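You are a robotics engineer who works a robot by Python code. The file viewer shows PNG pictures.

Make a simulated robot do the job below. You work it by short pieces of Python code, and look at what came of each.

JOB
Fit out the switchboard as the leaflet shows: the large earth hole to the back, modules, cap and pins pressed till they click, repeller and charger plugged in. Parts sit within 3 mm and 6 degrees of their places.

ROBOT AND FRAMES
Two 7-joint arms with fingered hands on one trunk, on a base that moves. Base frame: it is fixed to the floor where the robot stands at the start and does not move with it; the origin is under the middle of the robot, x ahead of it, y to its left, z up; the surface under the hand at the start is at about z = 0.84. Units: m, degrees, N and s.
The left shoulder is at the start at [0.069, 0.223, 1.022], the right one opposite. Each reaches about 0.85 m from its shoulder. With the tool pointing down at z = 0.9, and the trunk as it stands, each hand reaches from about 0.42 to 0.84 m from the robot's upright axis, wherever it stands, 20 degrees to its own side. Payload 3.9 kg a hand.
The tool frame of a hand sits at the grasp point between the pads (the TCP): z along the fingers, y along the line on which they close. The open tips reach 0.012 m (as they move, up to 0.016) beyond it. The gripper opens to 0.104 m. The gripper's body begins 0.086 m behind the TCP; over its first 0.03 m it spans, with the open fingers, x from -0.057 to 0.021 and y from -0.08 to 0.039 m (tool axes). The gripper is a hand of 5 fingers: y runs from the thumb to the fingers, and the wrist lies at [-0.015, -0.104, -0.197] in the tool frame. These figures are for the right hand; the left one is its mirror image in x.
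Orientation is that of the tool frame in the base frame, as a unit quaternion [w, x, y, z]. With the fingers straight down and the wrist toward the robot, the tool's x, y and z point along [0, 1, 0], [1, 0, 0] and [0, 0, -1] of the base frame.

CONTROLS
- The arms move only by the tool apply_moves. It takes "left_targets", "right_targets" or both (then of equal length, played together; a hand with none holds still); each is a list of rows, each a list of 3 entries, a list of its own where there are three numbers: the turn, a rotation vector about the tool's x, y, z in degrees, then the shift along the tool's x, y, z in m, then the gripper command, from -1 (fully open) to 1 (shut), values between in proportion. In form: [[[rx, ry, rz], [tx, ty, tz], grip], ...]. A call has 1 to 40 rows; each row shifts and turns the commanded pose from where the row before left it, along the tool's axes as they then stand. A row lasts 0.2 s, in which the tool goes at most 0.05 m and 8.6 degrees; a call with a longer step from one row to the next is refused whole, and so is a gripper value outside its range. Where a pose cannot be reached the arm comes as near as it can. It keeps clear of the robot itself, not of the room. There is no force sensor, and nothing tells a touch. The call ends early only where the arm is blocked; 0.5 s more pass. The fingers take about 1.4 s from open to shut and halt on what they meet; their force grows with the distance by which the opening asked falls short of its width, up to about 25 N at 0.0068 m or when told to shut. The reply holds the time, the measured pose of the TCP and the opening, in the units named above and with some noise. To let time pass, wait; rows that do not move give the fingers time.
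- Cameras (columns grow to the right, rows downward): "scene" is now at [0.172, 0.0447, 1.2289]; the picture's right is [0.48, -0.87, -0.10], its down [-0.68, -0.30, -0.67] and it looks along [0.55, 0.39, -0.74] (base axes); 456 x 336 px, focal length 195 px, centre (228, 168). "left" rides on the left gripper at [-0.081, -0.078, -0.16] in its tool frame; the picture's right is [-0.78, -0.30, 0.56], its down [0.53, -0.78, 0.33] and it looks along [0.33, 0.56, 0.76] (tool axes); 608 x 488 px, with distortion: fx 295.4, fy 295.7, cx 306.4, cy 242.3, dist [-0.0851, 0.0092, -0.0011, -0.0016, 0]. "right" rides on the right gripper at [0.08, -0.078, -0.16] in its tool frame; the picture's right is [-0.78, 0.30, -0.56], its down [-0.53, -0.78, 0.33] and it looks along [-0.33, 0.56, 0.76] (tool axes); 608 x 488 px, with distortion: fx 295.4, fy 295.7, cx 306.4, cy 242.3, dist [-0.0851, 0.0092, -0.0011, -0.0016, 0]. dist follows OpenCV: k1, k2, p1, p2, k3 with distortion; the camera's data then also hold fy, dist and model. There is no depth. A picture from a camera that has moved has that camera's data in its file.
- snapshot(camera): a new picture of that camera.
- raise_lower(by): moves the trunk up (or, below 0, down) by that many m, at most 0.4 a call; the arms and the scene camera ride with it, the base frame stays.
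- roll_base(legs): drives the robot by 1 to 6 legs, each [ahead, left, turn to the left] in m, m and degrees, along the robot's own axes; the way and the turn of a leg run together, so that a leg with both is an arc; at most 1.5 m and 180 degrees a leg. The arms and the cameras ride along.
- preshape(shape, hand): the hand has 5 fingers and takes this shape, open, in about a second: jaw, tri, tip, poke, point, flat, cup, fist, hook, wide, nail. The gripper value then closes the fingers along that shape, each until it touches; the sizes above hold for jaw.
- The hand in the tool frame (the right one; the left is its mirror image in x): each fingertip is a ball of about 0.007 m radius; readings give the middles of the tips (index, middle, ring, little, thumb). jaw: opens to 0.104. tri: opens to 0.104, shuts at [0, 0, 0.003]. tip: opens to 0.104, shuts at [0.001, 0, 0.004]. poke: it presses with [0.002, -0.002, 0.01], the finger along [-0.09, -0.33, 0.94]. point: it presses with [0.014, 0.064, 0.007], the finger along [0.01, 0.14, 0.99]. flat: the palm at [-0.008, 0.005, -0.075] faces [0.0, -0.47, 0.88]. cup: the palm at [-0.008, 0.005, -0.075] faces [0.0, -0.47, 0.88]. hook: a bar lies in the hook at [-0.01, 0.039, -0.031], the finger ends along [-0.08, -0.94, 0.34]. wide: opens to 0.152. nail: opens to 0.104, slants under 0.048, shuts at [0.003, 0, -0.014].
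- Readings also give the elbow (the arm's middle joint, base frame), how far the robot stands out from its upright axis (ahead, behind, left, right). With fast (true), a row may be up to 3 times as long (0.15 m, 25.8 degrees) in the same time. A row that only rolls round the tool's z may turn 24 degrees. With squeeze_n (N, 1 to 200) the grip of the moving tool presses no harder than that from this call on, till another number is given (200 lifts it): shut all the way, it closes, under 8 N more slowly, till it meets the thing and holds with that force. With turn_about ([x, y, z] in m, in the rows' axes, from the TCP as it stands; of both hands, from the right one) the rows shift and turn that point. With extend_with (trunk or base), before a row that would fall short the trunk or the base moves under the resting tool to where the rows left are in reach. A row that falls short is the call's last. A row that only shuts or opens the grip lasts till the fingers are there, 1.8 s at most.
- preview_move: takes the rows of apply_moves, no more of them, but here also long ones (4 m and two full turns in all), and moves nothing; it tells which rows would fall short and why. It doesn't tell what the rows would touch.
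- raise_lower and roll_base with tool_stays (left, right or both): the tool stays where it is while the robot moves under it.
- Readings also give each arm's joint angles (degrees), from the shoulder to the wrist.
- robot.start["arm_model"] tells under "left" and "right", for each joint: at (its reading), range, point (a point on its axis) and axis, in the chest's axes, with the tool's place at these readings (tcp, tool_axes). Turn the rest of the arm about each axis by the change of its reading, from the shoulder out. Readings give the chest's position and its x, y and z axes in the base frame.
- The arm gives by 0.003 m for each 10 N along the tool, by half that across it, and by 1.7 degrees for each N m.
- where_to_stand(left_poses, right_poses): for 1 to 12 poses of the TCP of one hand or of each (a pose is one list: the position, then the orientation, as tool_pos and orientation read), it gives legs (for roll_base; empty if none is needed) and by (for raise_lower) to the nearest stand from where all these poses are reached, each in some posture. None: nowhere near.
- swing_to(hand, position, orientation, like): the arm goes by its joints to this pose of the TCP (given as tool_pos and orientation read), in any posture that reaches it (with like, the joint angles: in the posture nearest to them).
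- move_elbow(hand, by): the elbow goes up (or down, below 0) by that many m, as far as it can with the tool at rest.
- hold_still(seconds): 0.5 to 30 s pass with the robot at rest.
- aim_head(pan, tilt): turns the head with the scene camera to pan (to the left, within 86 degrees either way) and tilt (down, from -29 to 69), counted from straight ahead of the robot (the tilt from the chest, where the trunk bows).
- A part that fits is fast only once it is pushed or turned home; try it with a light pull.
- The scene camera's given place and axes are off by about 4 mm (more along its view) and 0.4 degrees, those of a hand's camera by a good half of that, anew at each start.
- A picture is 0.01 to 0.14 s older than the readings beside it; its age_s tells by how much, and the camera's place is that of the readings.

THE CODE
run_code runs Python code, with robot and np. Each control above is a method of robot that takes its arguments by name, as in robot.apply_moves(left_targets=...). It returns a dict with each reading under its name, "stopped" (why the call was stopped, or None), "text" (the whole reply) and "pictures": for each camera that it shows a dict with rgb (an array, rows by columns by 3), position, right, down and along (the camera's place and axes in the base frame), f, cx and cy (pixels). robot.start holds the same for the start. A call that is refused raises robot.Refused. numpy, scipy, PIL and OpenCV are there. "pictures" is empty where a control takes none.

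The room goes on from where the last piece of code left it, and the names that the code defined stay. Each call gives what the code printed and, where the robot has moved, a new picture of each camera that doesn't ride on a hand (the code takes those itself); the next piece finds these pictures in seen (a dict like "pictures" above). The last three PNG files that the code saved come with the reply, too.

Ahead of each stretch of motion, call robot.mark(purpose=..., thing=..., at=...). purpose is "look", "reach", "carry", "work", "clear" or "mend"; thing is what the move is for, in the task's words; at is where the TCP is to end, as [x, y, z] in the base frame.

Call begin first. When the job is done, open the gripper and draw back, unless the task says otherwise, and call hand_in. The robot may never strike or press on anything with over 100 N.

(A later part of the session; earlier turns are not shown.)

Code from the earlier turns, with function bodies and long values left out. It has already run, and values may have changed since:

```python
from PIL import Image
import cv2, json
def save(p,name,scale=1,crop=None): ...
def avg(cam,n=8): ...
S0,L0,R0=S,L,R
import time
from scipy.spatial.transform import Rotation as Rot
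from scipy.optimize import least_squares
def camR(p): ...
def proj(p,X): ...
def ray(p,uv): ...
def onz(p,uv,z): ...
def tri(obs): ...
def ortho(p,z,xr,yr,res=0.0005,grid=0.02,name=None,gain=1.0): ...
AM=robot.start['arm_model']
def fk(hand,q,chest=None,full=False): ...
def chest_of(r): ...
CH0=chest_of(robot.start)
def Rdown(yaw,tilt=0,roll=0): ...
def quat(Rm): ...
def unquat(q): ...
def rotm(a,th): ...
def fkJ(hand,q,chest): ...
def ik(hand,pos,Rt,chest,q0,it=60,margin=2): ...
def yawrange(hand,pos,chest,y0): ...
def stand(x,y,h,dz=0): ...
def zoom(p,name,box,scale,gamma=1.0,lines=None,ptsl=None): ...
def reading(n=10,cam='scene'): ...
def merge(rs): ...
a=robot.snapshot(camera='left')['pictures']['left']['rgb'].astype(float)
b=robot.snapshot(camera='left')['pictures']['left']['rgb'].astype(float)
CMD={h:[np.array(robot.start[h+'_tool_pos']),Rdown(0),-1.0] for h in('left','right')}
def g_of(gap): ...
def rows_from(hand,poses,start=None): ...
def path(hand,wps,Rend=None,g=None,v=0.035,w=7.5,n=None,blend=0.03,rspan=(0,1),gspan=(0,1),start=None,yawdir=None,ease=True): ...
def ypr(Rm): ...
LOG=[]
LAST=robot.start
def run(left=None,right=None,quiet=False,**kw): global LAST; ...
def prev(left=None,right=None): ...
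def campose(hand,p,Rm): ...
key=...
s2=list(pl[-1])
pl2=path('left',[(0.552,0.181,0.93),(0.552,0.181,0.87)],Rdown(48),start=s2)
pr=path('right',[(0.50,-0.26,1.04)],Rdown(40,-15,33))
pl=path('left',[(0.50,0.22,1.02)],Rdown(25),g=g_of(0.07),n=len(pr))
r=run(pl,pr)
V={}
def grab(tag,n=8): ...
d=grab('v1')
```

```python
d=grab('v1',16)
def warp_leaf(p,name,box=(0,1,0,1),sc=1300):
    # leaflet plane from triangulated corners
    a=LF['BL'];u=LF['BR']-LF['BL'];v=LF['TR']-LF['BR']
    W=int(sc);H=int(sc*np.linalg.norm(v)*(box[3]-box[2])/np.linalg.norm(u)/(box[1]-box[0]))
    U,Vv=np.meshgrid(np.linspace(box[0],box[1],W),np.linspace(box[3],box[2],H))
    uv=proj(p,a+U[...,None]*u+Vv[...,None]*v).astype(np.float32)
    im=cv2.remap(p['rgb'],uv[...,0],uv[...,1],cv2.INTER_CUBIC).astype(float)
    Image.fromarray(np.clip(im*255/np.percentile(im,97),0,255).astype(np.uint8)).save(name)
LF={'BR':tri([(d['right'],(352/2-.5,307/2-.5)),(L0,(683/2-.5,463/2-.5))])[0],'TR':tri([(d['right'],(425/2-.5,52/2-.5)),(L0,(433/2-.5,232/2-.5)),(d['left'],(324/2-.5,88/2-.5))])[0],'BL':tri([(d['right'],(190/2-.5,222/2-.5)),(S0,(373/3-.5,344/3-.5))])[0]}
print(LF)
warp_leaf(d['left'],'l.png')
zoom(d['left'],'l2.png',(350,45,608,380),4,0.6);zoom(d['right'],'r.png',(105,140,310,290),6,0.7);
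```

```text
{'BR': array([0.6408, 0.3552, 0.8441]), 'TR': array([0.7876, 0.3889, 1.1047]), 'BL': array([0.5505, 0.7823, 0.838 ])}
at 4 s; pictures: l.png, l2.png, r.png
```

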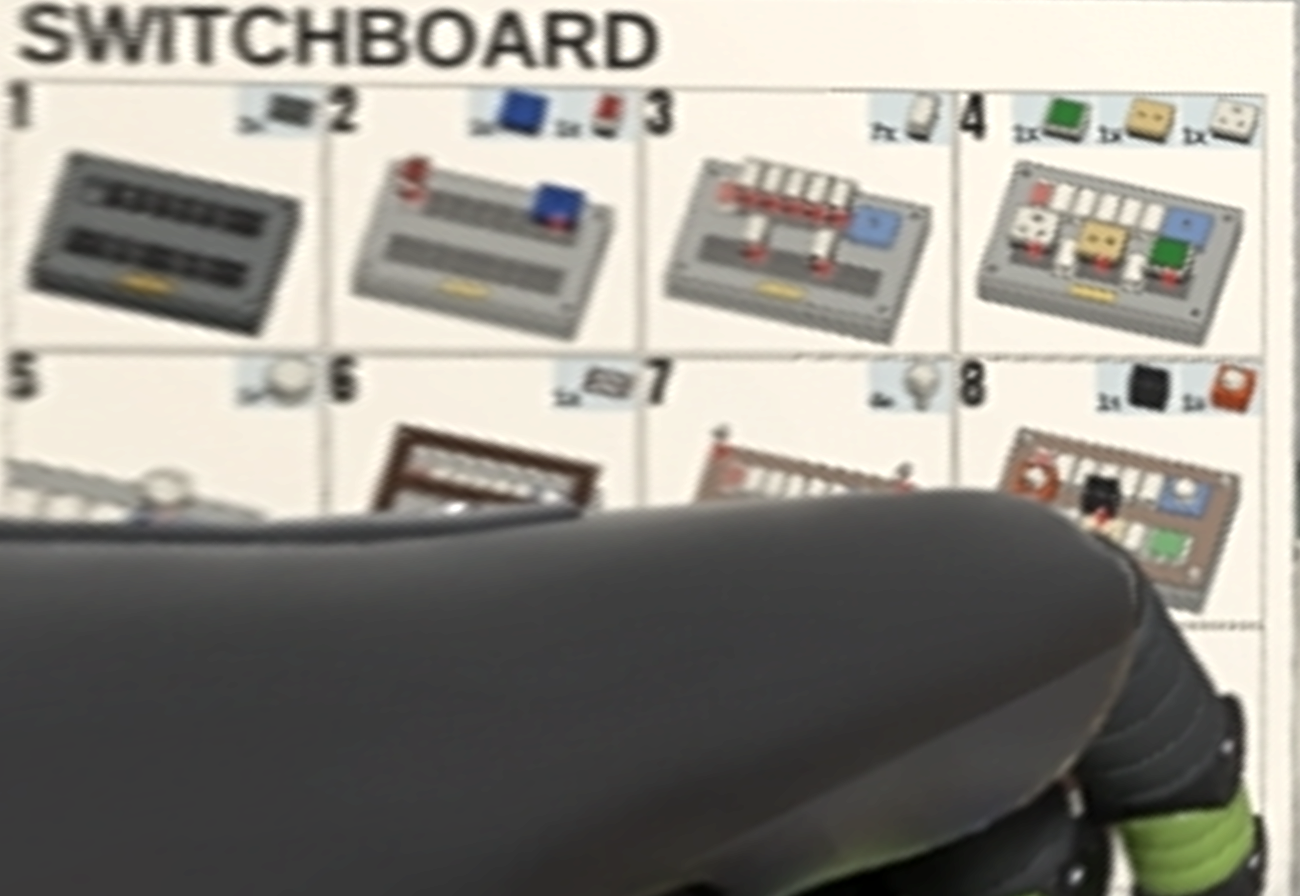

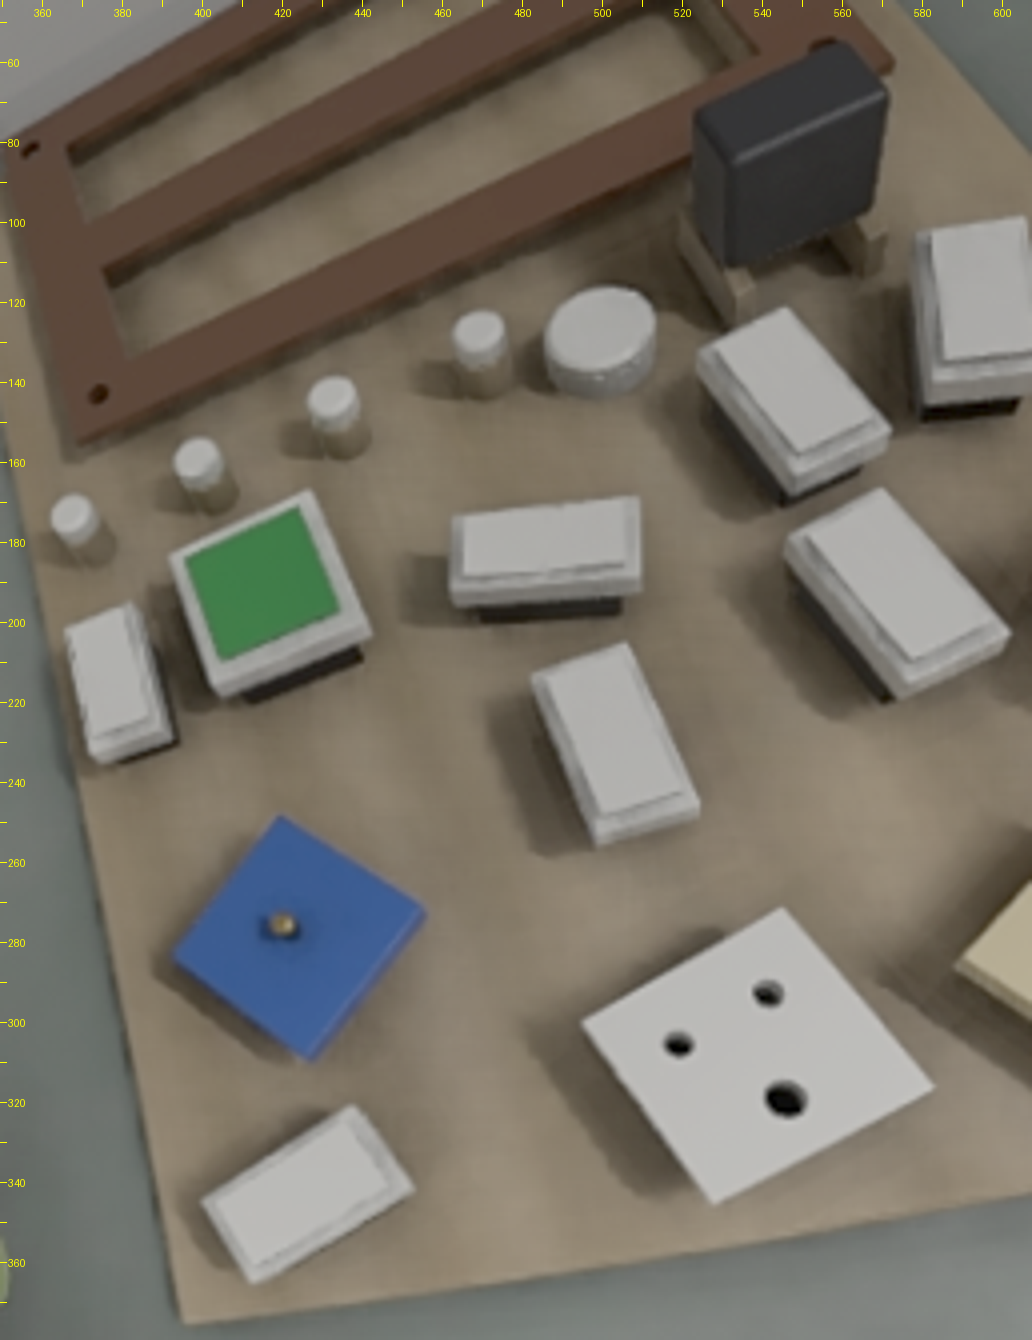

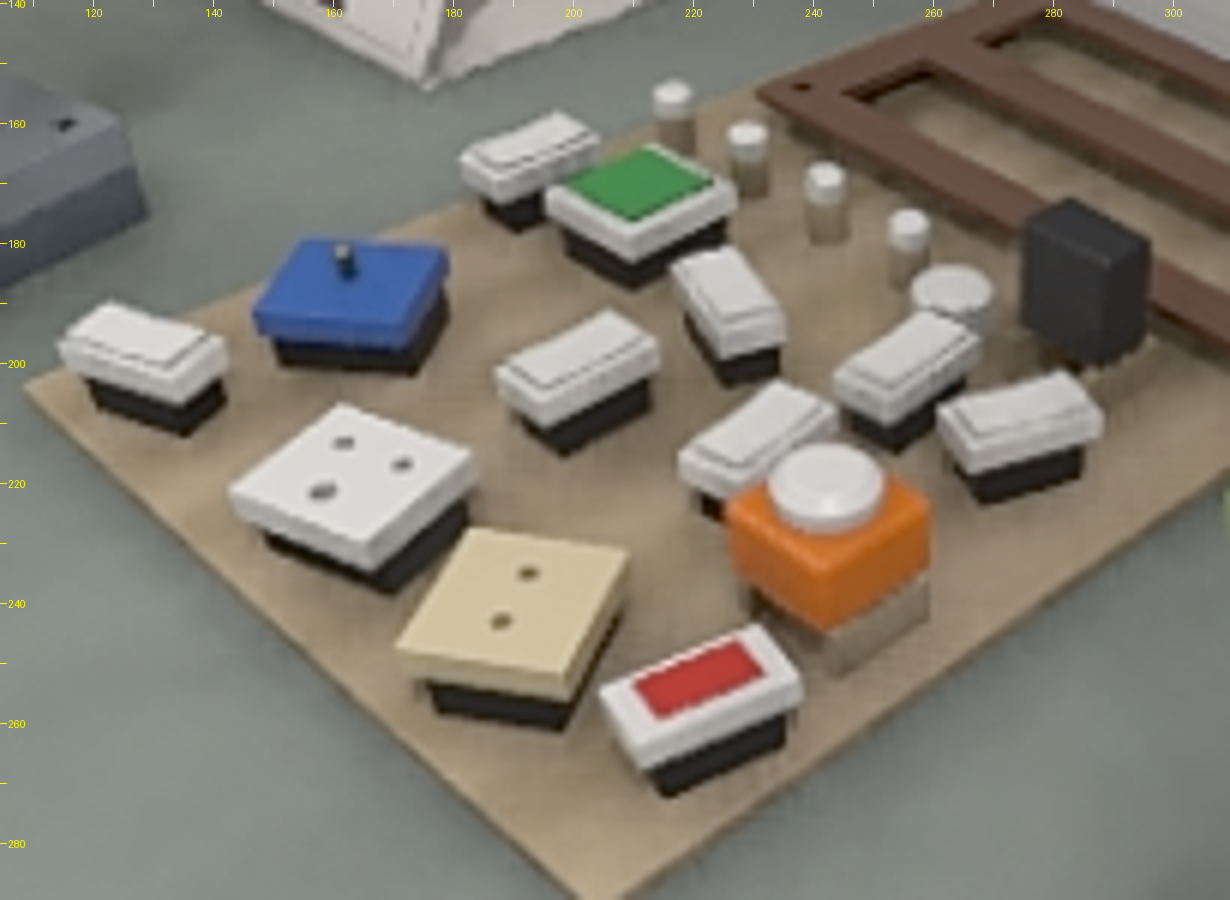

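```python
src=r'''
import numpy as np, cv2
from scipy.spatial.transform import Rotation as Rot
from scipy.ndimage import map_coordinates
LUM={'bg':0.42,'white':0.8,'black':0.08,'blue':0.25,'yellow':0.7,'green':0.33,'red':0.25,'board':0.36,'label':0.55,'orange':0.4,'brown':0.22,'hand':-1,'skip':-1,'chg':0.12,'hole':0.2}
MID={k:i for i,k in enumerate(LUM)};LUMA=np.array(list(LUM.values()))
def B(m,cx,cy,z0,z1,w,d,use=True): return ('b',m,np.array([cx,cy,(z0+z1)/2]),np.array([w/2,d/2,abs(z1-z0)/2]),use)
def C(m,cx,cy,z0,z1,r,use=True): return ('c',m,np.array([cx,cy,(z0+z1)/2]),np.array([r,r,abs(z1-z0)/2]),use)
E=1e-5
def pocket_u(P):
    s=P['pitch']
    back=[(-3.5*s+i*s,1) for i in range(6)]+[(3*s,2)]
    front=[(-3*s,2),(-1.5*s,1),(0,2),(1.5*s,1),(3*s,2)]
    return back,front
def model(kind,P):
    # local axes: u to the right along the row, v to the back, z up; origin at the centre of the top face
    if kind in('sw','ind','reg','grn','s3','s2'):
        n=1 if kind in('sw','ind') else 2
        m={'reg':'blue','s2':'yellow'}.get(kind,'white');hf=P['hf']
        o=[B(m,0,0,-hf,0,P['W%d'%n],P['D']),B('black',0,0,-hf-P['hb'],-hf,P['Wb%d'%n],P['Db'])]
        if kind=='sw':o.append(B('white',0,0,0,P['rh'],P['rw'],P['rd'],False))
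        if kind=='ind':o.append(B('red',0,0,0,P['lh'],P['lw'],P['ld']))
        if kind=='grn':o.append(B('green',0,0,0,P['gh'],P['gw'],P['gd']))
        if kind=='reg':o.append(C('skip',0,0,0,0.01,0.0035,False))
        if kind=='s2':o+=[C('hole',s*P['h2u'],P['h2v'],0,E,P['h2r']) for s in(-1,1)]
        if kind=='s3':o+=[C('hole',s*P['h3u'],P['h3v'],0,E,P['h3r']) for s in(-1,1)]+[C('hole',0,P['hev'],0,E,P['her'])]
        return o
    if kind=='board':
        o=[B('board',0,0,-P['BH'],0,P['BW'],P['BD'])];b,f=pocket_u(P)
        for row,v in((b,P['vb']),(f,P['vf'])):
            for u,n in row:o.append(B('black',u,v,0,E,P['pw%d'%n],P['pd']))
        for su in(-1,1):
            for sv in(-1,1):o.append(B('black',su*P['pu'],sv*P['pv'],0,E,P['ph'],P['ph']))
        o.append(B('label',0,P['labv'],0,2e-4,P['labw'],P['labd']))
        return o
    if kind=='pin':return [C('white',0,0,-P['pinh'],0,P['pinr'])]
    if kind=='cap':return [C('white',0,0,-P['caph'],0,P['capr'])]
    if kind=='chg':return [B('chg',0,0,-P['cH'],0,P['cW'],P['cD'])]
    if kind=='rep':return [B('orange',0,0,-P['rH'],0,P['rW'],P['rD']),C('white',0,P['rv'],0,P['rch'],P['rcr'])]
    if kind=='cover':
        W,D,t=P['CW'],P['CD'],P['Ct'];w,dd,v=P['Cw'],P['Cd'],P['Cv']
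        e=(D/2-v-dd/2);s=(W-w)/2
        return [B('brown',0,0,-t,0,w,2*v-dd),B('brown',0,D/2-e/2,-t,0,w,e),B('brown',0,-D/2+e/2,-t,0,w,e),B('brown',W/2-s/2,0,-t,0,s,D),B('brown',-W/2+s/2,0,-t,0,s,D)]+[C('black',su*P['Cpu'],sv*P['Cpv'],0,E,P['Cpr']) for su in(-1,1) for sv in(-1,1)]
class Rec(dict):
    def __init__(s,d):super().__init__(d);s.used=set()
    def __getitem__(s,k):s.used.add(k);return super().__getitem__(k)
    def get(s,k,d=None):s.used.add(k);return super().get(k,d)
def frame(P,name,kind):
    # yaw is the heading of v (the back direction)
    a=np.radians(P[name+'.a']);v=np.array([np.cos(a),np.sin(a),0]);u=np.array([v[1],-v[0],0])
    Rm=np.c_[u,v,[0,0,1]];ru,rv=P.get(name+'.ru',0),P.get(name+'.rv',0)
    if ru or rv:Rm=Rm@Rot.from_rotvec(np.radians([ru,rv,0])).as_matrix()
    z=P.get(name+'.z',None)
    if z is None:z=P['zt']+P['hf']+P['hb']
    return np.array([P[name+'.x'],P[name+'.y'],z]),Rm
def cam(P,p,cn,tag):
    M=np.array([p['right'],p['down'],p['along']],float);U,_,Vt=np.linalg.svd(M);M=U@Vt
    dt=np.array([P.get(cn+'.t%d'%i,0)+P.get(tag+cn+'.t%d'%i,0) for i in range(3)]);dr=np.array([P.get(cn+'.r%d'%i,0)+P.get(tag+cn+'.r%d'%i,0) for i in range(3)])
    q=dict(p);q['position']=np.array(p['position'])+M.T@dt;M=Rot.from_rotvec(np.radians(dr)).as_matrix()@M
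    q['right'],q['down'],q['along']=M;return q
def cast(o,dirs,scene,caps=()):
    best=np.full(len(dirs),np.inf);mat=np.zeros(len(dirs),int)
    for (t0,Rm,prims) in scene:
        ol=Rm.T@(o-t0);dl=dirs@Rm;dl=np.where(abs(dl)<1e-12,1e-12,dl)
        for ty,m,c,h,use in prims:
            t1=(c-h-ol)/dl;t2=(c+h-ol)/dl;lo=np.minimum(t1,t2);hi=np.maximum(t1,t2)
            if ty=='b':tn=lo.max(1);tf=hi.min(1)
            else:
                oc=(ol-c)[:2];a=(dl[:,:2]**2).sum(1);b=dl[:,:2]@oc;disc=b*b-a*(oc@oc-h[0]**2);sq=np.sqrt(np.maximum(disc,0))
                tn=np.maximum((-b-sq)/a,lo[:,2]);tf=np.where(disc>0,np.minimum((-b+sq)/a,hi[:,2]),-1)
            hit=(tf>=tn)&(tn>0)&(tn<best);best[hit]=tn[hit];mat[hit]=MID[m]
    for c,r in caps:
        oc=o-c;b=dirs@oc;disc=b*b-(oc@oc-r*r);tn=-b-np.sqrt(np.maximum(disc,0))
        hit=(disc>0)&(tn>0)&(tn-0.01<best);best[hit]=np.minimum(best[hit],tn[hit]);mat[hit]=MID['hand']
    return best,mat
BE=[]
for ax in range(3):
    for s1 in(-1,1):
        for s2 in(-1,1):
            a=np.zeros(3);a[(ax+1)%3]=s1;a[(ax+2)%3]=s2;d=np.zeros(3);d[ax]=1;BE.append((a,d,ax))
def samples(prims,ol,step):
    I=[];U=[];T=[]
    for i,(ty,m,c,h,use) in enumerate(prims):
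        if not use:continue
        if ty=='b':
            for a,d,ax in BE:
                if h[2]<3e-4 and(ax==2 or a[2]<0):continue
                Ln=2*h[ax]-2*step*0.8
                if Ln<=0:continue
                for t in np.linspace(-Ln/2,Ln/2,max(1,int(Ln/step))+1)/h[ax]:I.append(i);U.append(a+t*d);T.append(d)
        else:
            n=max(8,int(2*np.pi*h[0]/step))
            for z in((1,) if h[2]<3e-4 else(1,-1)):
                for th in np.arange(n)*2*np.pi/n:I.append(i);U.append([np.cos(th),np.sin(th),z]);T.append([-np.sin(th),np.cos(th),0])
            if h[2]>0.0015:
                oc=(ol-c)[:2];b=np.arctan2(oc[1],oc[0]);dd=np.arccos(min(1,h[0]/np.linalg.norm(oc)))
                for th in(b-dd,b+dd):
                    for z in np.linspace(-.6,.6,max(2,int(1.2*h[2]/step)+1)):I.append(i);U.append([np.cos(th),np.sin(th),z]);T.append([0,0,1])
    return np.array(I),np.array(U,float),np.array(T,float)
def pts_of(P,name,kind,I,U):
    t0,Rm=frame(P,name,kind);pr=model(kind,P);c=np.array([x[2] for x in pr]);h=np.array([x[3] for x in pr])
    return (c[I]+U*h[I])@Rm.T+t0
def measure(P,view,objs,name,rng,proj,ray,clean=2.0,minc=8):
    p,cn,tag=view['p'],view['cn'],view['tag'];q=cam(P,p,cn,tag);o=q['position'];kind=objs[name]
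    scene=[frame(P,n,k)+(model(k,P),) for n,k in objs.items()]
    t0,Rm=frame(P,name,kind);pr=model(kind,P);step=1.6*np.linalg.norm(o-t0)/p['f']
    I,U,T=samples(pr,Rm.T@(o-t0),step);X=pts_of(P,name,kind,I,U);uv=proj(q,X);H,W=p['rgb'].shape[:2]
    tn=proj(q,X+1e-4*T@Rm.T)-uv;ln=np.linalg.norm(tn,axis=1)
    ok=(uv[:,0]>rng+3)&(uv[:,0]<W-rng-4)&(uv[:,1]>rng+3)&(uv[:,1]<H-rng-4)&(ln>0.25e-4*p['f']/np.linalg.norm(o-t0))
    if view.get('mask') is not None:
        ii=np.clip(np.round(uv).astype(int),0,[W-1,H-1]);ok&=~view['mask'][ii[:,1],ii[:,0]]
    I,U,X,uv,tn,ln=I[ok],U[ok],X[ok],uv[ok],tn[ok],ln[ok]
    if len(I)==0:return None
    n=np.c_[-tn[:,1],tn[:,0]]/ln[:,None];caps=view.get('caps',())
    dist=np.linalg.norm(X-o,axis=1);t,_=cast(o,(X-o)/dist[:,None],scene,caps);ok=t>dist-3e-4
    ms=[cast(o,ray(q,uv+k*n),scene,caps)[1] for k in(-clean,-clean/2,-.15,.15,clean/2,clean)]
    ok&=(ms[0]==ms[2])&(ms[1]==ms[2])&(ms[3]==ms[5])&(ms[4]==ms[3])&(ms[2]!=ms[3])&(LUMA[ms[2]]>0)&(LUMA[ms[3]]>0)
    bo=(ms[2]==MID['board'])|(ms[3]==MID['board']);bg=(ms[2]==0)|(ms[3]==0)
    ok&=~(bo&bg&(U[:,2]<0.99))
    I,U,uv,n,ma,mb=I[ok],U[ok],uv[ok],n[ok],ms[2][ok],ms[3][ok]
    if len(I)==0:return None
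    s=np.arange(-rng-1.5,rng+1.51,0.25);tt=np.c_[n[:,1],-n[:,0]]
    img=view.setdefault('lin',None)
    if img is None:
        from scipy.ndimage import spline_filter
        img=view['lin']=[spline_filter((p['rgb'][...,c]/255.)**view.get('gam',1.0)*255,3) for c in range(3)]
    prof=0
    for k in(-.7,0,.7):
        Q=uv[:,None]+s[None,:,None]*n[:,None]+k*tt[:,None]
        prof=prof+np.stack([map_coordinates(img[c],[Q[...,1],Q[...,0]],order=3,prefilter=False) for c in range(3)],-1)/3
    g=prof[:,6:]-prof[:,:-6];sg=s[3:-3];mag=np.linalg.norm(g,axis=2)/np.sqrt(3);dl=LUMA[mb]-LUMA[ma]
    pol=np.sign(g.sum(2))*np.sign(dl)[:,None];mag=np.where((abs(dl)[:,None]>0.2)&(pol<0),0,mag)
    j=np.argmax(mag*np.exp(-0.5*(sg/(1.5*rng))**2),1);ar=np.arange(len(j))
    for _ in range(3):
        j=np.clip(j,1,len(sg)-2);j=j+np.argmax(np.c_[mag[ar,j-1],mag[ar,j],mag[ar,j+1]],1)-1
    ok=(j>0)&(j<len(sg)-1);j=np.clip(j,1,len(sg)-2);a,b,c=mag[ar,j-1],mag[ar,j],mag[ar,j+1]
    off=sg[j]+0.25*np.clip(0.5*(a-c)/np.minimum(a-2*b+c,-1e-6),-1,1);ok&=(b>minc)&(abs(off)<=rng)
    if ok.sum()<3:return None
    return dict(view=view,name=name,kind=kind,I=I[ok],U=U[ok],n=n[ok],m=(uv+off[:,None]*n)[ok],w=np.clip(b[ok]/35,0.3,1))
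def resid(P,b,proj):
    v=b['view'];return ((proj(cam(P,v['p'],v['cn'],v['tag']),pts_of(P,b['name'],b['kind'],b['I'],b['U']))-b['m'])*b['n']).sum(1)
def isang(k):return k.endswith('.a') or '.r' in k
def solve(P,blocks,free,prior,proj,it=4,sig=0.35,c=0.5,extra=None):
    free=list(free);ix={k:i for i,k in enumerate(free)};N=len(free)
    for k in free:P.setdefault(k,0.0)
    for _ in range(it):
        A=np.zeros((N,N));g=np.zeros(N)
        for b in blocks:
            if 'used' not in b:Q=Rec(P);resid(Q,b,proj);b['used']=Q.used
            r=resid(P,b,proj);ks=[k for k in b['used'] if k in ix];J=np.zeros((len(r),len(ks)))
            for j,k in enumerate(ks):
                e=1e-3 if isang(k) else 1e-6;P[k]+=e;J[:,j]=(resid(P,b,proj)-r)/e;P[k]-=e
            w=b['w']/(1+(r/c)**2)/sig**2/4*b['view'].get('wt',1);ii=[ix[k] for k in ks]
            A[np.ix_(ii,ii)]+=J.T@(J*w[:,None]);g[ii]+=J.T@(w*r);b['r']=r
        for k in free:
            m,s=prior.get(k,(P[k],5 if isang(k) else 0.01));A[ix[k],ix[k]]+=1/s**2;g[ix[k]]+=(P[k]-m)/s**2
        dx=-np.linalg.solve(A,g)
        for k in free:P[k]+=dx[ix[k]]
    return dict(zip(free,np.sqrt(np.diag(np.linalg.inv(A)))))
def wire(P,name,kind):
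    t0,Rm=frame(P,name,kind);o=[]
    for ty,m,c,h,use in model(kind,P):
        if ty=='b':
            for a,d,ax in BE:
                if h[2]<3e-4 and(ax==2 or a[2]<0):continue
                o.append((c+(a+np.linspace(-1,1,6)[:,None]*d)*h)@Rm.T+t0)
        else:
            th=np.linspace(0,2*np.pi,25)
            for z in(1,-1):o.append((c+np.c_[np.cos(th),np.sin(th),np.full(25,z)]*h)@Rm.T+t0)
    return o
'''
open('fitlib.py','w').write(src)
import importlib,sys;sys.path.insert(0,'.');import fitlib as F;importlib.reload(F)
L1,R1,S1=d['left'],d['right'],d['scene']
pts={'earth':[(L0,(527.8,190.6)),(R0,(134.8,231.5)),(L1,(545.3,318.8)),(R1,(157.6,220.8))],
'h3a':[(L0,(509.3,191.5)),(R0,(127.8,215.8)),(L1,(518.7,305)),(R1,(161.3,212.7))],
'h3b':[(L0,(517.2,179.4)),(R0,(145.7,218.5)),(L1,(541,292.4)),(R1,(171,216.4))],
'y1':[(L0,(553.8,149.3)),(R0,(191.3,239.8)),(R1,(192,234.4))],
'y2':[(L0,(569.8,150.1)),(R0,(194.5,253)),(R1,(187.5,242.5))],
'spindle':[(L0,(444,204.5)),(R0,(85.5,155.3)),(L1,(419.5,275)),(R1,(161,181))],
'pin1':[(L0,(373,169)),(R0,(119,75)),(L1,(367.5,172)),(R1,(216,154.3))],
'pin2':[(L0,(390.5,152.3)),(R0,(147,91)),(L1,(398.5,158)),(R1,(228.5,161))],
'pin3':[(L0,(408.5,135.5)),(R0,(174,107)),(L1,(432.5,142.5)),(R1,(241.5,168))],
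'pin4':[(L0,(427,118.5)),(R0,(199,121)),(L1,(469,126.5)),(R1,(255.5,176))],
'cap':[(L0,(444.3,112.5)),(R0,(212,138)),(L1,(499,125.5)),(R1,(262.5,187))],
'holeFR':[(L0,(451,342.5)),(L1,(336,453)),(R1,(50.5,190))],
'holeBR':[(L0,(379.5,278)),(L1,(304.7,325.7)),(R1,(115,159.7))],
'holeFL':[(L0,(339,456)),(L1,(194,478.5))],
'covFL':[(L0,(367,151.5)),(R0,(144.5,67.5)),(L1,(373.7,142.3)),(R1,(237.5,153.5))],
'covFR':[(R0,(265,140.3)),(R1,(313,193))],
'covBL':[(L0,(334,122)),(R0,(179,29)),(L1,(356.5,81.5))],
'covBR':[(L0,(410.5,47)),(R0,(280.5,98)),(R1,(348.5,173))],
'trayFL':[(L0,(459,278)),(L1,(395,375)),(R1,(108,203.3))],
}
TP={}
for k,o in pts.items(): TP[k]=tri(o)[0];print(k,*tri(o))
```

```text
earth [0.4992 0.0816 0.8772] [array([ 0.3, -0.3]), array([-1.9,  0. ]), array([ 1.2, -2. ]), array([-0.2,  0.3])]
h3a [0.5124 0.0996 0.8767] [array([ 0.5, -0.2]), array([-1.8, -0.1]), array([ 1. , -2.2]), array([-0.3,  0.3])]
h3b [0.5217 0.081  0.8765] [array([ 0.4, -0.2]), array([-1.7,  0. ]), array([ 1.1, -2.3]), array([-0.2,  0.3])]
y1 [0.5304 0.0187 0.8767] [array([ 0.4, -0.4]), array([-0.7, -0.2]), array([0.2, 0.1])]
y2 [0.5167 0.0059 0.8764] [array([ 0.4, -0.4]), array([-0.6, -0.1]), array([0.2, 0.1])]
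spindle [0.5464 0.1807 0.8859] [array([ 0.3, -0.4]), array([-2.6, -0.4]), array([ 1.2, -1.9]), array([-0.1,  0.3])]
pin1 [0.6934 0.2387 0.8749] [array([ 0.4, -0.5]), array([-1.6, -0.7]), array([ 0.2, -0.9]), array([0. , 0.5])]
pin2 [0.7007 0.1965 0.8748] [array([ 0.5, -0.2]), array([-1.4, -0.8]), array([ 0.4, -1.1]), array([0. , 0.4])]
pin3 [0.7074 0.1539 0.8751] [array([ 0.7, -0.2]), array([-1.3, -1.4]), array([ 0.6, -0.9]), array([0.1, 0.5])]
pin4 [0.7146 0.1119 0.8747] [array([0.4, 0.1]), array([-0.9, -0.6]), array([ 0.6, -1. ]), array([0.1, 0.3])]
cap [0.7105 0.0816 0.8652] [array([0.3, 0. ]), array([-0.8, -0.9]), array([ 0.9, -0.7]), array([0. , 0.4])]
holeFR [0.3721 0.2743 0.8829] [array([ 0.1, -0.5]), array([-0.3, -1.2]), array([-0.9,  0.2])]
holeBR [0.4994 0.3205 0.8834] [array([ 0. , -0.3]), array([-0.3, -1.6]), array([-1.1,  0.5])]
holeFL [0.2947 0.4856 0.8827] [array([0.1, 0.1]), array([-0.1, -0.1])]
covFL [0.7445 0.2302 0.8674] [array([ 0.4, -0.1]), array([-1.7, -0.8]), array([ 0.8, -1. ]), array([0.2, 0.2])]
covFR [0.7812 0.0065 0.867 ] [array([-0.1,  0.1]), array([ 0.1, -0.1])]
covBL [0.8857 0.254  0.8617] [array([-0.2,  0.3]), array([-1.3, -0.8]), array([ 1.7, -1.3])]
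covBR [0.9184 0.0288 0.8622] [array([0.9, 0.8]), array([-0.7, -0. ]), array([ 1. , -1.2])]
trayFL [0.4493 0.2223 0.8509] [array([-0.1, -0.1]), array([ 0.2, -1.5]), array([-0.9,  0.2])]
at 4 s; pictures: none, as the robot has not moved
```

```python
VW={}
def addview(tag,cn,p,**k):
    VW[tag+cn]=dict(p=p,cn=cn,tag=tag,**k);return VW[tag+cn]
addview('v0','left',L0);addview('v0','right',R0);addview('v1','left',L1);addview('v1','right',R1)
P={};PRI={}
for cn in('left','right'):
    for i in range(3):PRI[cn+'.t%d'%i]=(0,0.0025);PRI[cn+'.r%d'%i]=(0,0.3)
def viewpri(key,t=0.0003,r=0.06):
    ks=[]
    for i in range(3):PRI[key+'.t%d'%i]=(0,t);PRI[key+'.r%d'%i]=(0,r);ks+=[key+'.t%d'%i,key+'.r%d'%i]
    return ks
for k in VW:viewpri(k)
ck=list(PRI);names=list(pts)
def vof(p):return [v for v in VW.values() if v['p'] is p][0]
def f(x):
    Q=dict(zip(ck,x[:len(ck)]*np.array([PRI[k][1] for k in ck])));X=x[len(ck):].reshape(-1,3)/1000;r=list(x[:len(ck)])
    cs={id(v['p']):F.cam(Q,v['p'],v['cn'],v['tag']) for v in VW.values()}
    for i,n in enumerate(names):
        for p,uv in pts[n]: r+=list((proj(cs[id(p)],X[i])-uv)/0.4)
    return np.array(r)
sol=least_squares(f,np.r_[np.zeros(len(ck)),np.array([TP[n] for n in names]).ravel()*1000],loss='soft_l1')
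P.update(zip(ck,sol.x[:len(ck)]*np.array([PRI[k][1] for k in ck])));TP=dict(zip(names,sol.x[len(ck):].reshape(-1,3)/1000))
print({k:round(v,4) for k,v in P.items() if k.startswith(('left','right'))},np.std(sol.fun[len(ck):])*0.4);print(TP)
def C_(key):v=VW[key];return F.cam(P,v['p'],v['cn'],v['tag'])
ortho(C_('v0right'),TP['earth'][2],(0.44,0.78),(-0.08,0.27),0.0003,0.01,name='r.png');
ortho(C_('v0left'),TP['holeFR'][2],(0.26,0.54),(0.24,0.58),0.0003,0.01,name='l.png',gain=1.6);
ortho(C_('v1left'),TP['holeFR'][2],(0.26,0.54),(0.24,0.58),0.0003,0.01,name='l2.png',gain=1.6);
```

```text
{'left.t0': np.float64(0.0027), 'left.r0': np.float64(0.1392), 'left.t1': np.float64(-0.0013), 'left.r1': np.float64(-0.014), 'left.t2': np.float64(-0.0001), 'left.r2': np.float64(-0.1726), 'right.t0': np.float64(-0.0002), 'right.r0': np.float64(0.1515), 'right.t1': np.float64(0.0007), 'right.r1': np.float64(-0.0843), 'right.t2': np.float64(-0.0039), 'right.r2': np.float64(0.2537)} 0.2165258137886349
{'earth': array([0.4977, 0.0803, 0.8756]), 'h3a': array([0.5108, 0.0983, 0.8753]), 'h3b': array([0.5202, 0.0797, 0.8751]), 'y1': array([0.5285, 0.0176, 0.8751]), 'y2': array([0.5147, 0.0048, 0.8748]), 'spindle': array([0.5448, 0.1795, 0.8848]), 'pin1': array([0.6913, 0.237 , 0.8743]), 'pin2': array([0.6986, 0.1948, 0.8741]), 'pin3': array([0.7055, 0.1523, 0.8743]), 'pin4': array([0.7125, 0.1104, 0.874 ]), 'cap': array([0.7089, 0.0803, 0.8643]), 'holeFR': array([0.3707, 0.2729, 0.8803]), 'holeBR': array([0.4982, 0.3187, 0.8813]), 'holeFL': array([0.294 , 0.485 , 0.8812]), 'covFL': array([0.7423, 0.2284, 0.8667]), 'covFR': array([0.7819, 0.0064, 0.8646]), 'covBL': array([0.8772, 0.2507, 0.8651]), 'covBR': array([0.9158, 0.0278, 0.8626]), 'trayFL': array([0.448 , 0.2205, 0.8489])}
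at 4 s; pictures: r.png, l.png, l2.png
```

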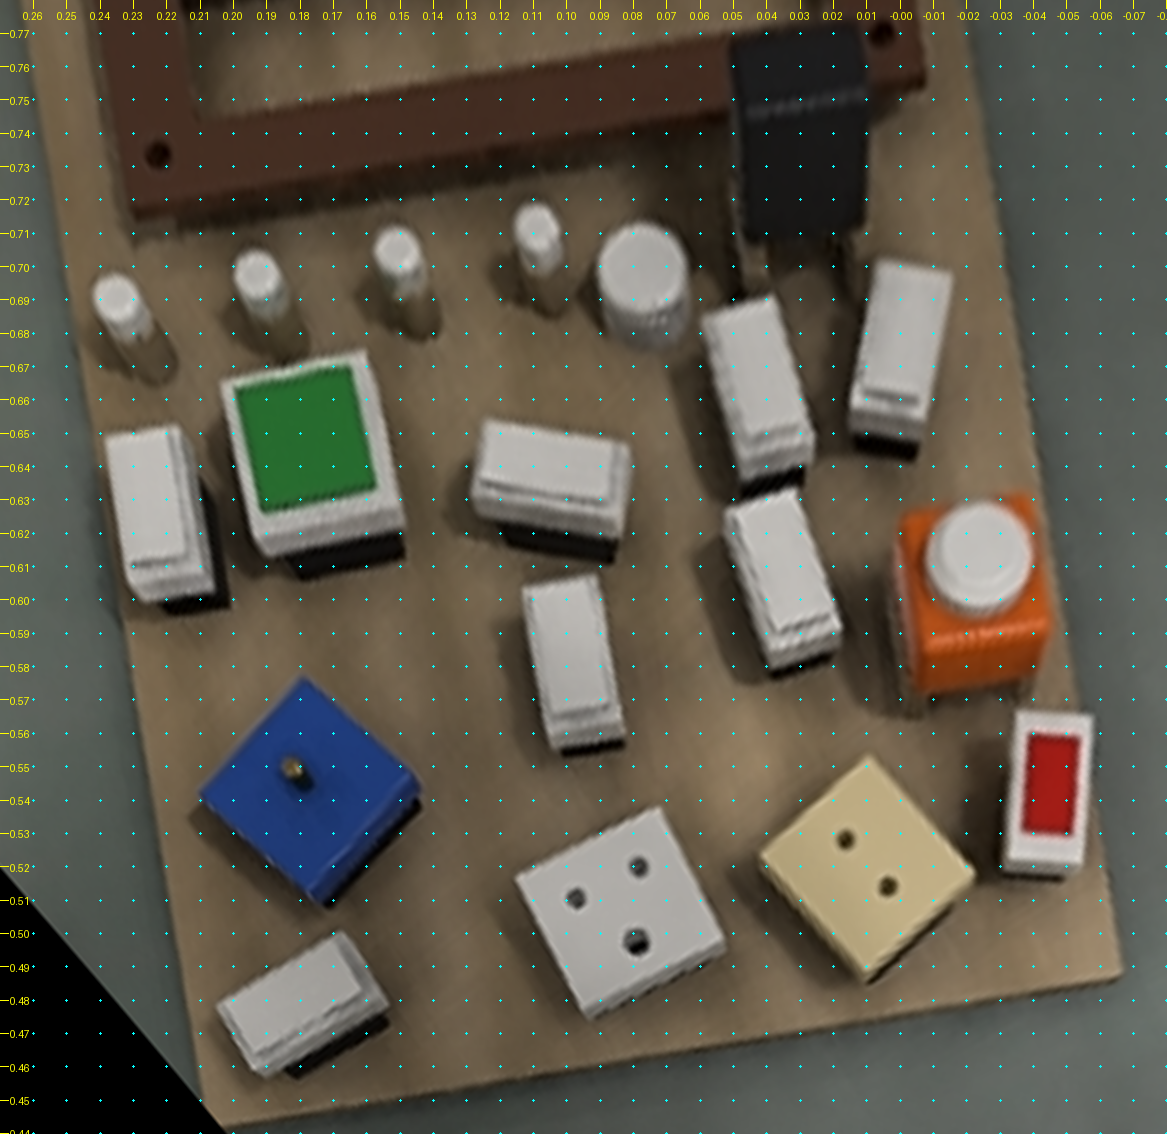

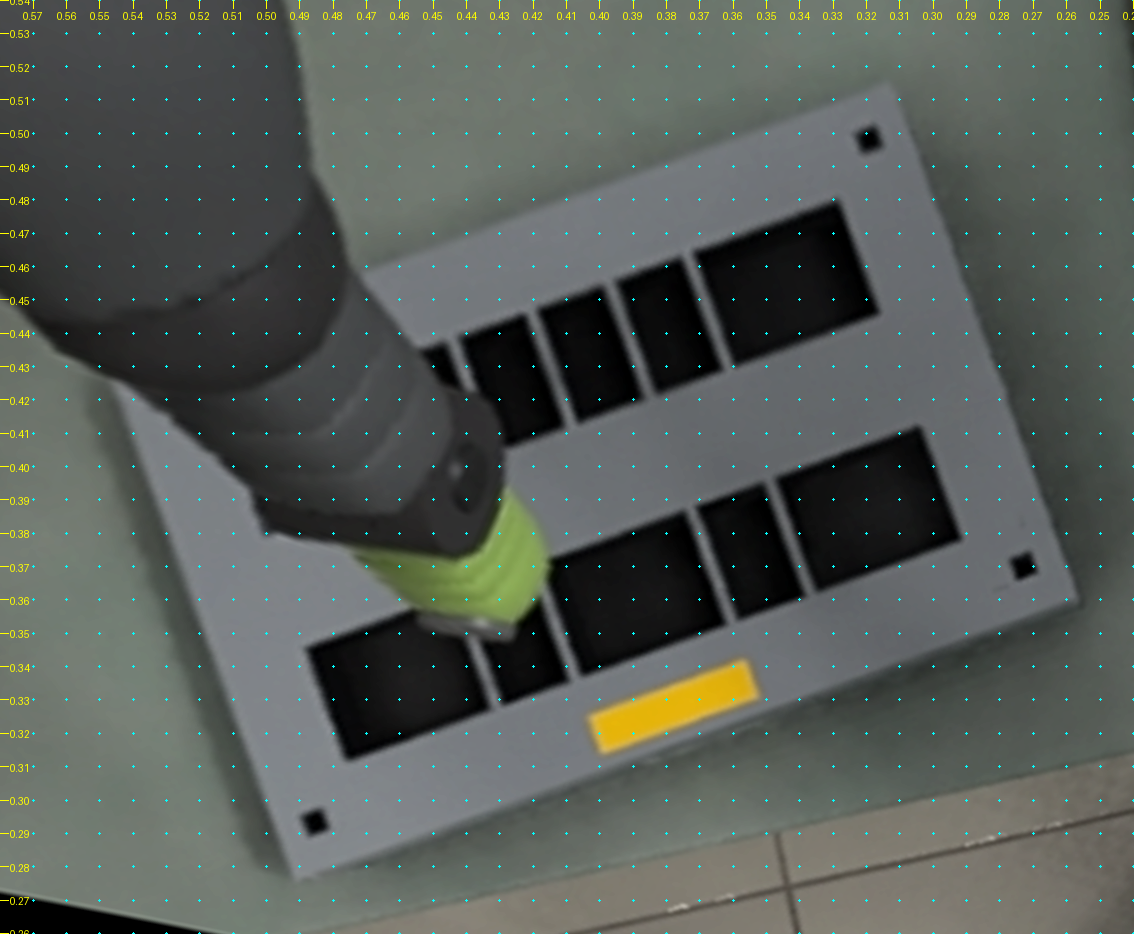

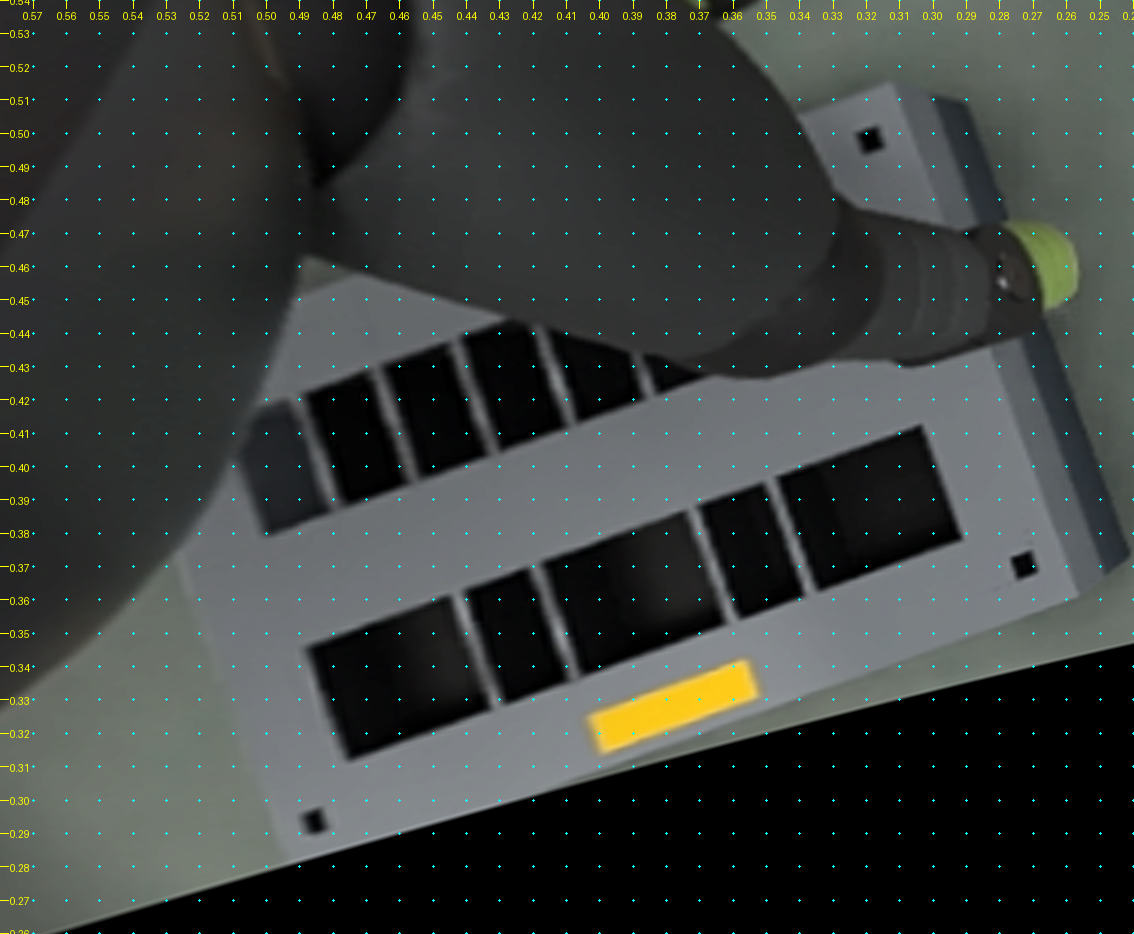

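```python
OBJ={}
def setobj(n,kind,x,y,a,z=None):
    OBJ[n]=kind;P[n+'.x']=x;P[n+'.y']=y;P[n+'.a']=a
    if z is not None:P[n+'.z']=z
P.update(zt=0.849,hf=0.010,hb=0.016,W1=0.023,W2=0.0465,D=0.045,Wb1=0.020,Wb2=0.044,Db=0.034,rh=0.003,rw=0.019,rd=0.037,lh=0.0006,lw=0.015,ld=0.029,gh=0.0008,gw=0.038,gd=0.034,
 h2u=0.0095,h2v=0,h2r=0.0027,h3u=0.0104,h3v=-0.0075,h3r=0.0028,hev=0.0125,her=0.0038,
 BH=0.035,BW=0.25,BD=0.163,pitch=0.0245,vb=0.036,vf=-0.036,pw1=0.0215,pw2=0.0455,pd=0.0355,pu=0.1128,pv=0.0677,ph=0.007,labv=-0.068,labw=0.05,labd=0.012,
 pinh=0.008,pinr=0.0065,caph=0.015,capr=0.013,cH=0.04,cW=0.036,cD=0.022,rH=0.025,rW=0.04,rD=0.04,rv=0,rch=0.008,rcr=0.015,CW=0.246,CD=0.16,Ct=0.006,Cw=0.198,Cd=0.047,Cv=0.036,Cpu=0.1128,Cpv=0.0677,Cpr=0.004)
setobj('board','board',0.3961,0.4018,19.8,0.881)
setobj('reg','reg',0.5445,0.179,47);setobj('ind','ind',0.544,-0.0455,-3);setobj('grn','grn',0.648,0.1785,-79)
setobj('s3','s3',0.5088,0.0857,206.5);setobj('s2','s2',0.5216,0.0112,-47)
for n,x,y,a in [('A',0.480,0.181,-61),('B',0.584,0.099,10),('C',0.641,0.104,84),('D',0.608,0.036,17),('E',0.666,0.043,16),('F',0.678,-0.001,-10),('G',0.629,0.225,9)]:setobj(n,'sw',x,y,a)
for i in range(1,5):setobj('pin%d'%i,'pin',*TP['pin%d'%i][:2],0,0.874)
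setobj('cap','cap',0.7089,0.0803,0,0.8643)
setobj('cover','cover',0.829,0.1285,10,0.865)
X=tri([(C_('v0left'),(543,94.5)),(C_('v0right'),(243,211.5)),(C_('v1right'),(242,218.5))]);print(X)
setobj('rep','rep',X[0][0],X[0][1],10,X[0][2]-0.008)
X=tri([(C_('v0left'),(459,72)),(C_('v0right'),(252,135)),(C_('v1right'),(285,177.5)),(C_('v1left'),(547,69))]);print(X)
setobj('chg','chg',X[0][0],X[0][1],10,X[0][2])
def polymask(poly):
    m=np.zeros((488,608),np.uint8);cv2.fillPoly(m,[np.array(poly,np.int32)],1);return m>0
PALM=polymask([(0,298),(55,298),(200,184),(240,185),(256,205),(256,245),(236,268),(262,285),(290,325),(296,360),(270,382),(212,352),(186,405),(156,445),(152,488),(0,488)])
def handcaps(r):
    p=np.array(r['left_tool_pos']);Rm=unquat(r['left_orientation']);T=np.array(r['left_fingertips']);o=[]
    def seg(a,b,r0,r1):
        for t in np.linspace(0,1,7):o.append((p+Rm@(np.array(a)*(1-t)+np.array(b)*t),r0*(1-t)+r1*t))
    th=T[4];seg(th,th+[0,-0.002,-0.012],0.0085,0.009);seg(th+[0,-0.002,-0.02],[0,0.5*th[1]-0.02,-0.06],0.012,0.014)
    ix=T[0];seg(ix,ix+[0,0.006,-0.025],0.0085,0.0095);seg(ix+[0,0.006,-0.025],[0,0.5*ix[1]+0.025,-0.06],0.0095,0.012)
    for k in(1,2,3):seg(T[k],T[k]+[0,0.03,0.008],0.010,0.011)
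    return o
VW['v0left']['mask']=PALM|polymask([(230,188),(310,215),(305,240),(255,262),(300,330),(364,378),(362,410),(300,400),(200,345)])
VW['v1left']['mask']=PALM;VW['v1left']['caps']=handcaps(V['v1']['r'])
RM=polymask([(305,215),(380,180),(608,280),(608,488),(250,410),(320,300),(370,262),(305,240)])
VW['v0right']['mask']=RM;VW['v1right']['mask']=RM
def overlay(key,name,box,scale,names=None,blocks=None,gamma=0.6):
    q=C_(key);ls=[(w,(255,0,255)) for n in(names if names is not None else OBJ) for w in F.wire(P,n,OBJ[n])]
    pl=[(b['m'],(0,255,0)) for b in(blocks or []) if b['view'] is VW[key]]
    return zoom(q,name,box,scale,gamma,ls,pl)
def blocks_for(keys,names,rng,**k):
    o=[]
    for key in keys:
        for n in names:
            b=F.measure(P,VW[key],OBJ,n,rng,proj,ray,**k)
            if b:o.append(b)
    return o
MODS=['reg','ind','grn','s3','s2']+list('ABCDEFG')
posek=lambda n,z=False:[n+'.x',n+'.y',n+'.a']+([n+'.z'] if z else [])
t=time.time()
bl=blocks_for(list(VW),MODS+['board'],2.5);print(time.time()-t,sum(len(b['I']) for b in bl))
F.solve(P,bl,sum([posek(n) for n in MODS],[])+posek('board',True)+['zt'],PRI,proj,c=1.5);print(time.time()-t)
DIMS='zt hf hb W1 W2 D Wb1 Wb2 Db lw ld gw gd h2u h2v h2r h3u h3v h3r hev her BW BD pitch vb vf pw1 pw2 pd pu pv ph labv labw labd'.split()
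for rng in(2,1.25):
    bl=blocks_for(list(VW),MODS+['board'],rng)
    sd=F.solve(P,bl,sum([posek(n) for n in MODS],[])+posek('board',True)+DIMS+list(PRI),PRI,proj,c=0.5)
print({k:(round(P[k]*1e3,2),round(float(sd[k])*1e3,2)) for k in DIMS});print(np.std(np.concatenate([b['r'] for b in bl])),time.time()-t)
overlay('v1left','l.png',(350,45,608,380),4,blocks=bl);overlay('v1right','r.png',(105,140,310,290),6,blocks=bl);
```

```text
(array([ 0.5985, -0.02  ,  0.8988]), [array([-0. , -0.6]), array([-0.2, -0.3]), array([-0.3,  0.5])])
(array([0.7261, 0.0308, 0.9066]), [array([-0.3, -0.4]), array([-0.4,  0.5]), array([-0., -0.]), array([ 0.3, -0.3])])
3.206197738647461 4342
3.6660101413726807
{'zt': (np.float64(848.59), 1.17), 'hf': (np.float64(9.86), 0.14), 'hb': (np.float64(15.46), 0.19), 'W1': (np.float64(22.77), 0.09), 'W2': (np.float64(47.98), 0.13), 'D': (np.float64(44.65), 0.12), 'Wb1': (np.float64(20.01), 0.23), 'Wb2': (np.float64(45.26), 0.3), 'Db': (np.float64(34.9), 0.2), 'lw': (np.float64(15.64), 0.28), 'ld': (np.float64(29.62), 0.4), 'gw': (np.float64(38.13), 0.3), 'gd': (np.float64(35.81), 0.18), 'h2u': (np.float64(9.48), 0.22), 'h2v': (np.float64(-0.01), 0.25), 'h2r': (np.float64(2.49), 0.16), 'h3u': (np.float64(10.5), 0.15), 'h3v': (np.float64(-8.55), 0.16), 'h3r': (np.float64(2.78), 0.1), 'hev': (np.float64(11.17), 0.18), 'her': (np.float64(3.82), 0.12), 'BW': (np.float64(250.45), 0.66), 'BD': (np.float64(164.78), 0.4), 'pitch': (np.float64(25.03), 0.06), 'vb': (np.float64(36.08), 0.16), 'vf': (np.float64(-35.99), 0.14), 'pw1': (np.float64(21.33), 0.18), 'pw2': (np.float64(46.44), 0.19), 'pd': (np.float64(36.59), 0.11), 'pu': (np.float64(113.12), 0.31), 'pv': (np.float64(68.02), 0.23), 'ph': (np.float64(6.73), 0.27), 'labv': (np.float64(-71.98), 0.2), 'labw':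 (np.float64(50.24), 0.55), 'labd': (np.float64(12.21), 0.17)}
0.19802325082019467 13.897604703903198
at 4 s; pictures: l.png, r.png
```

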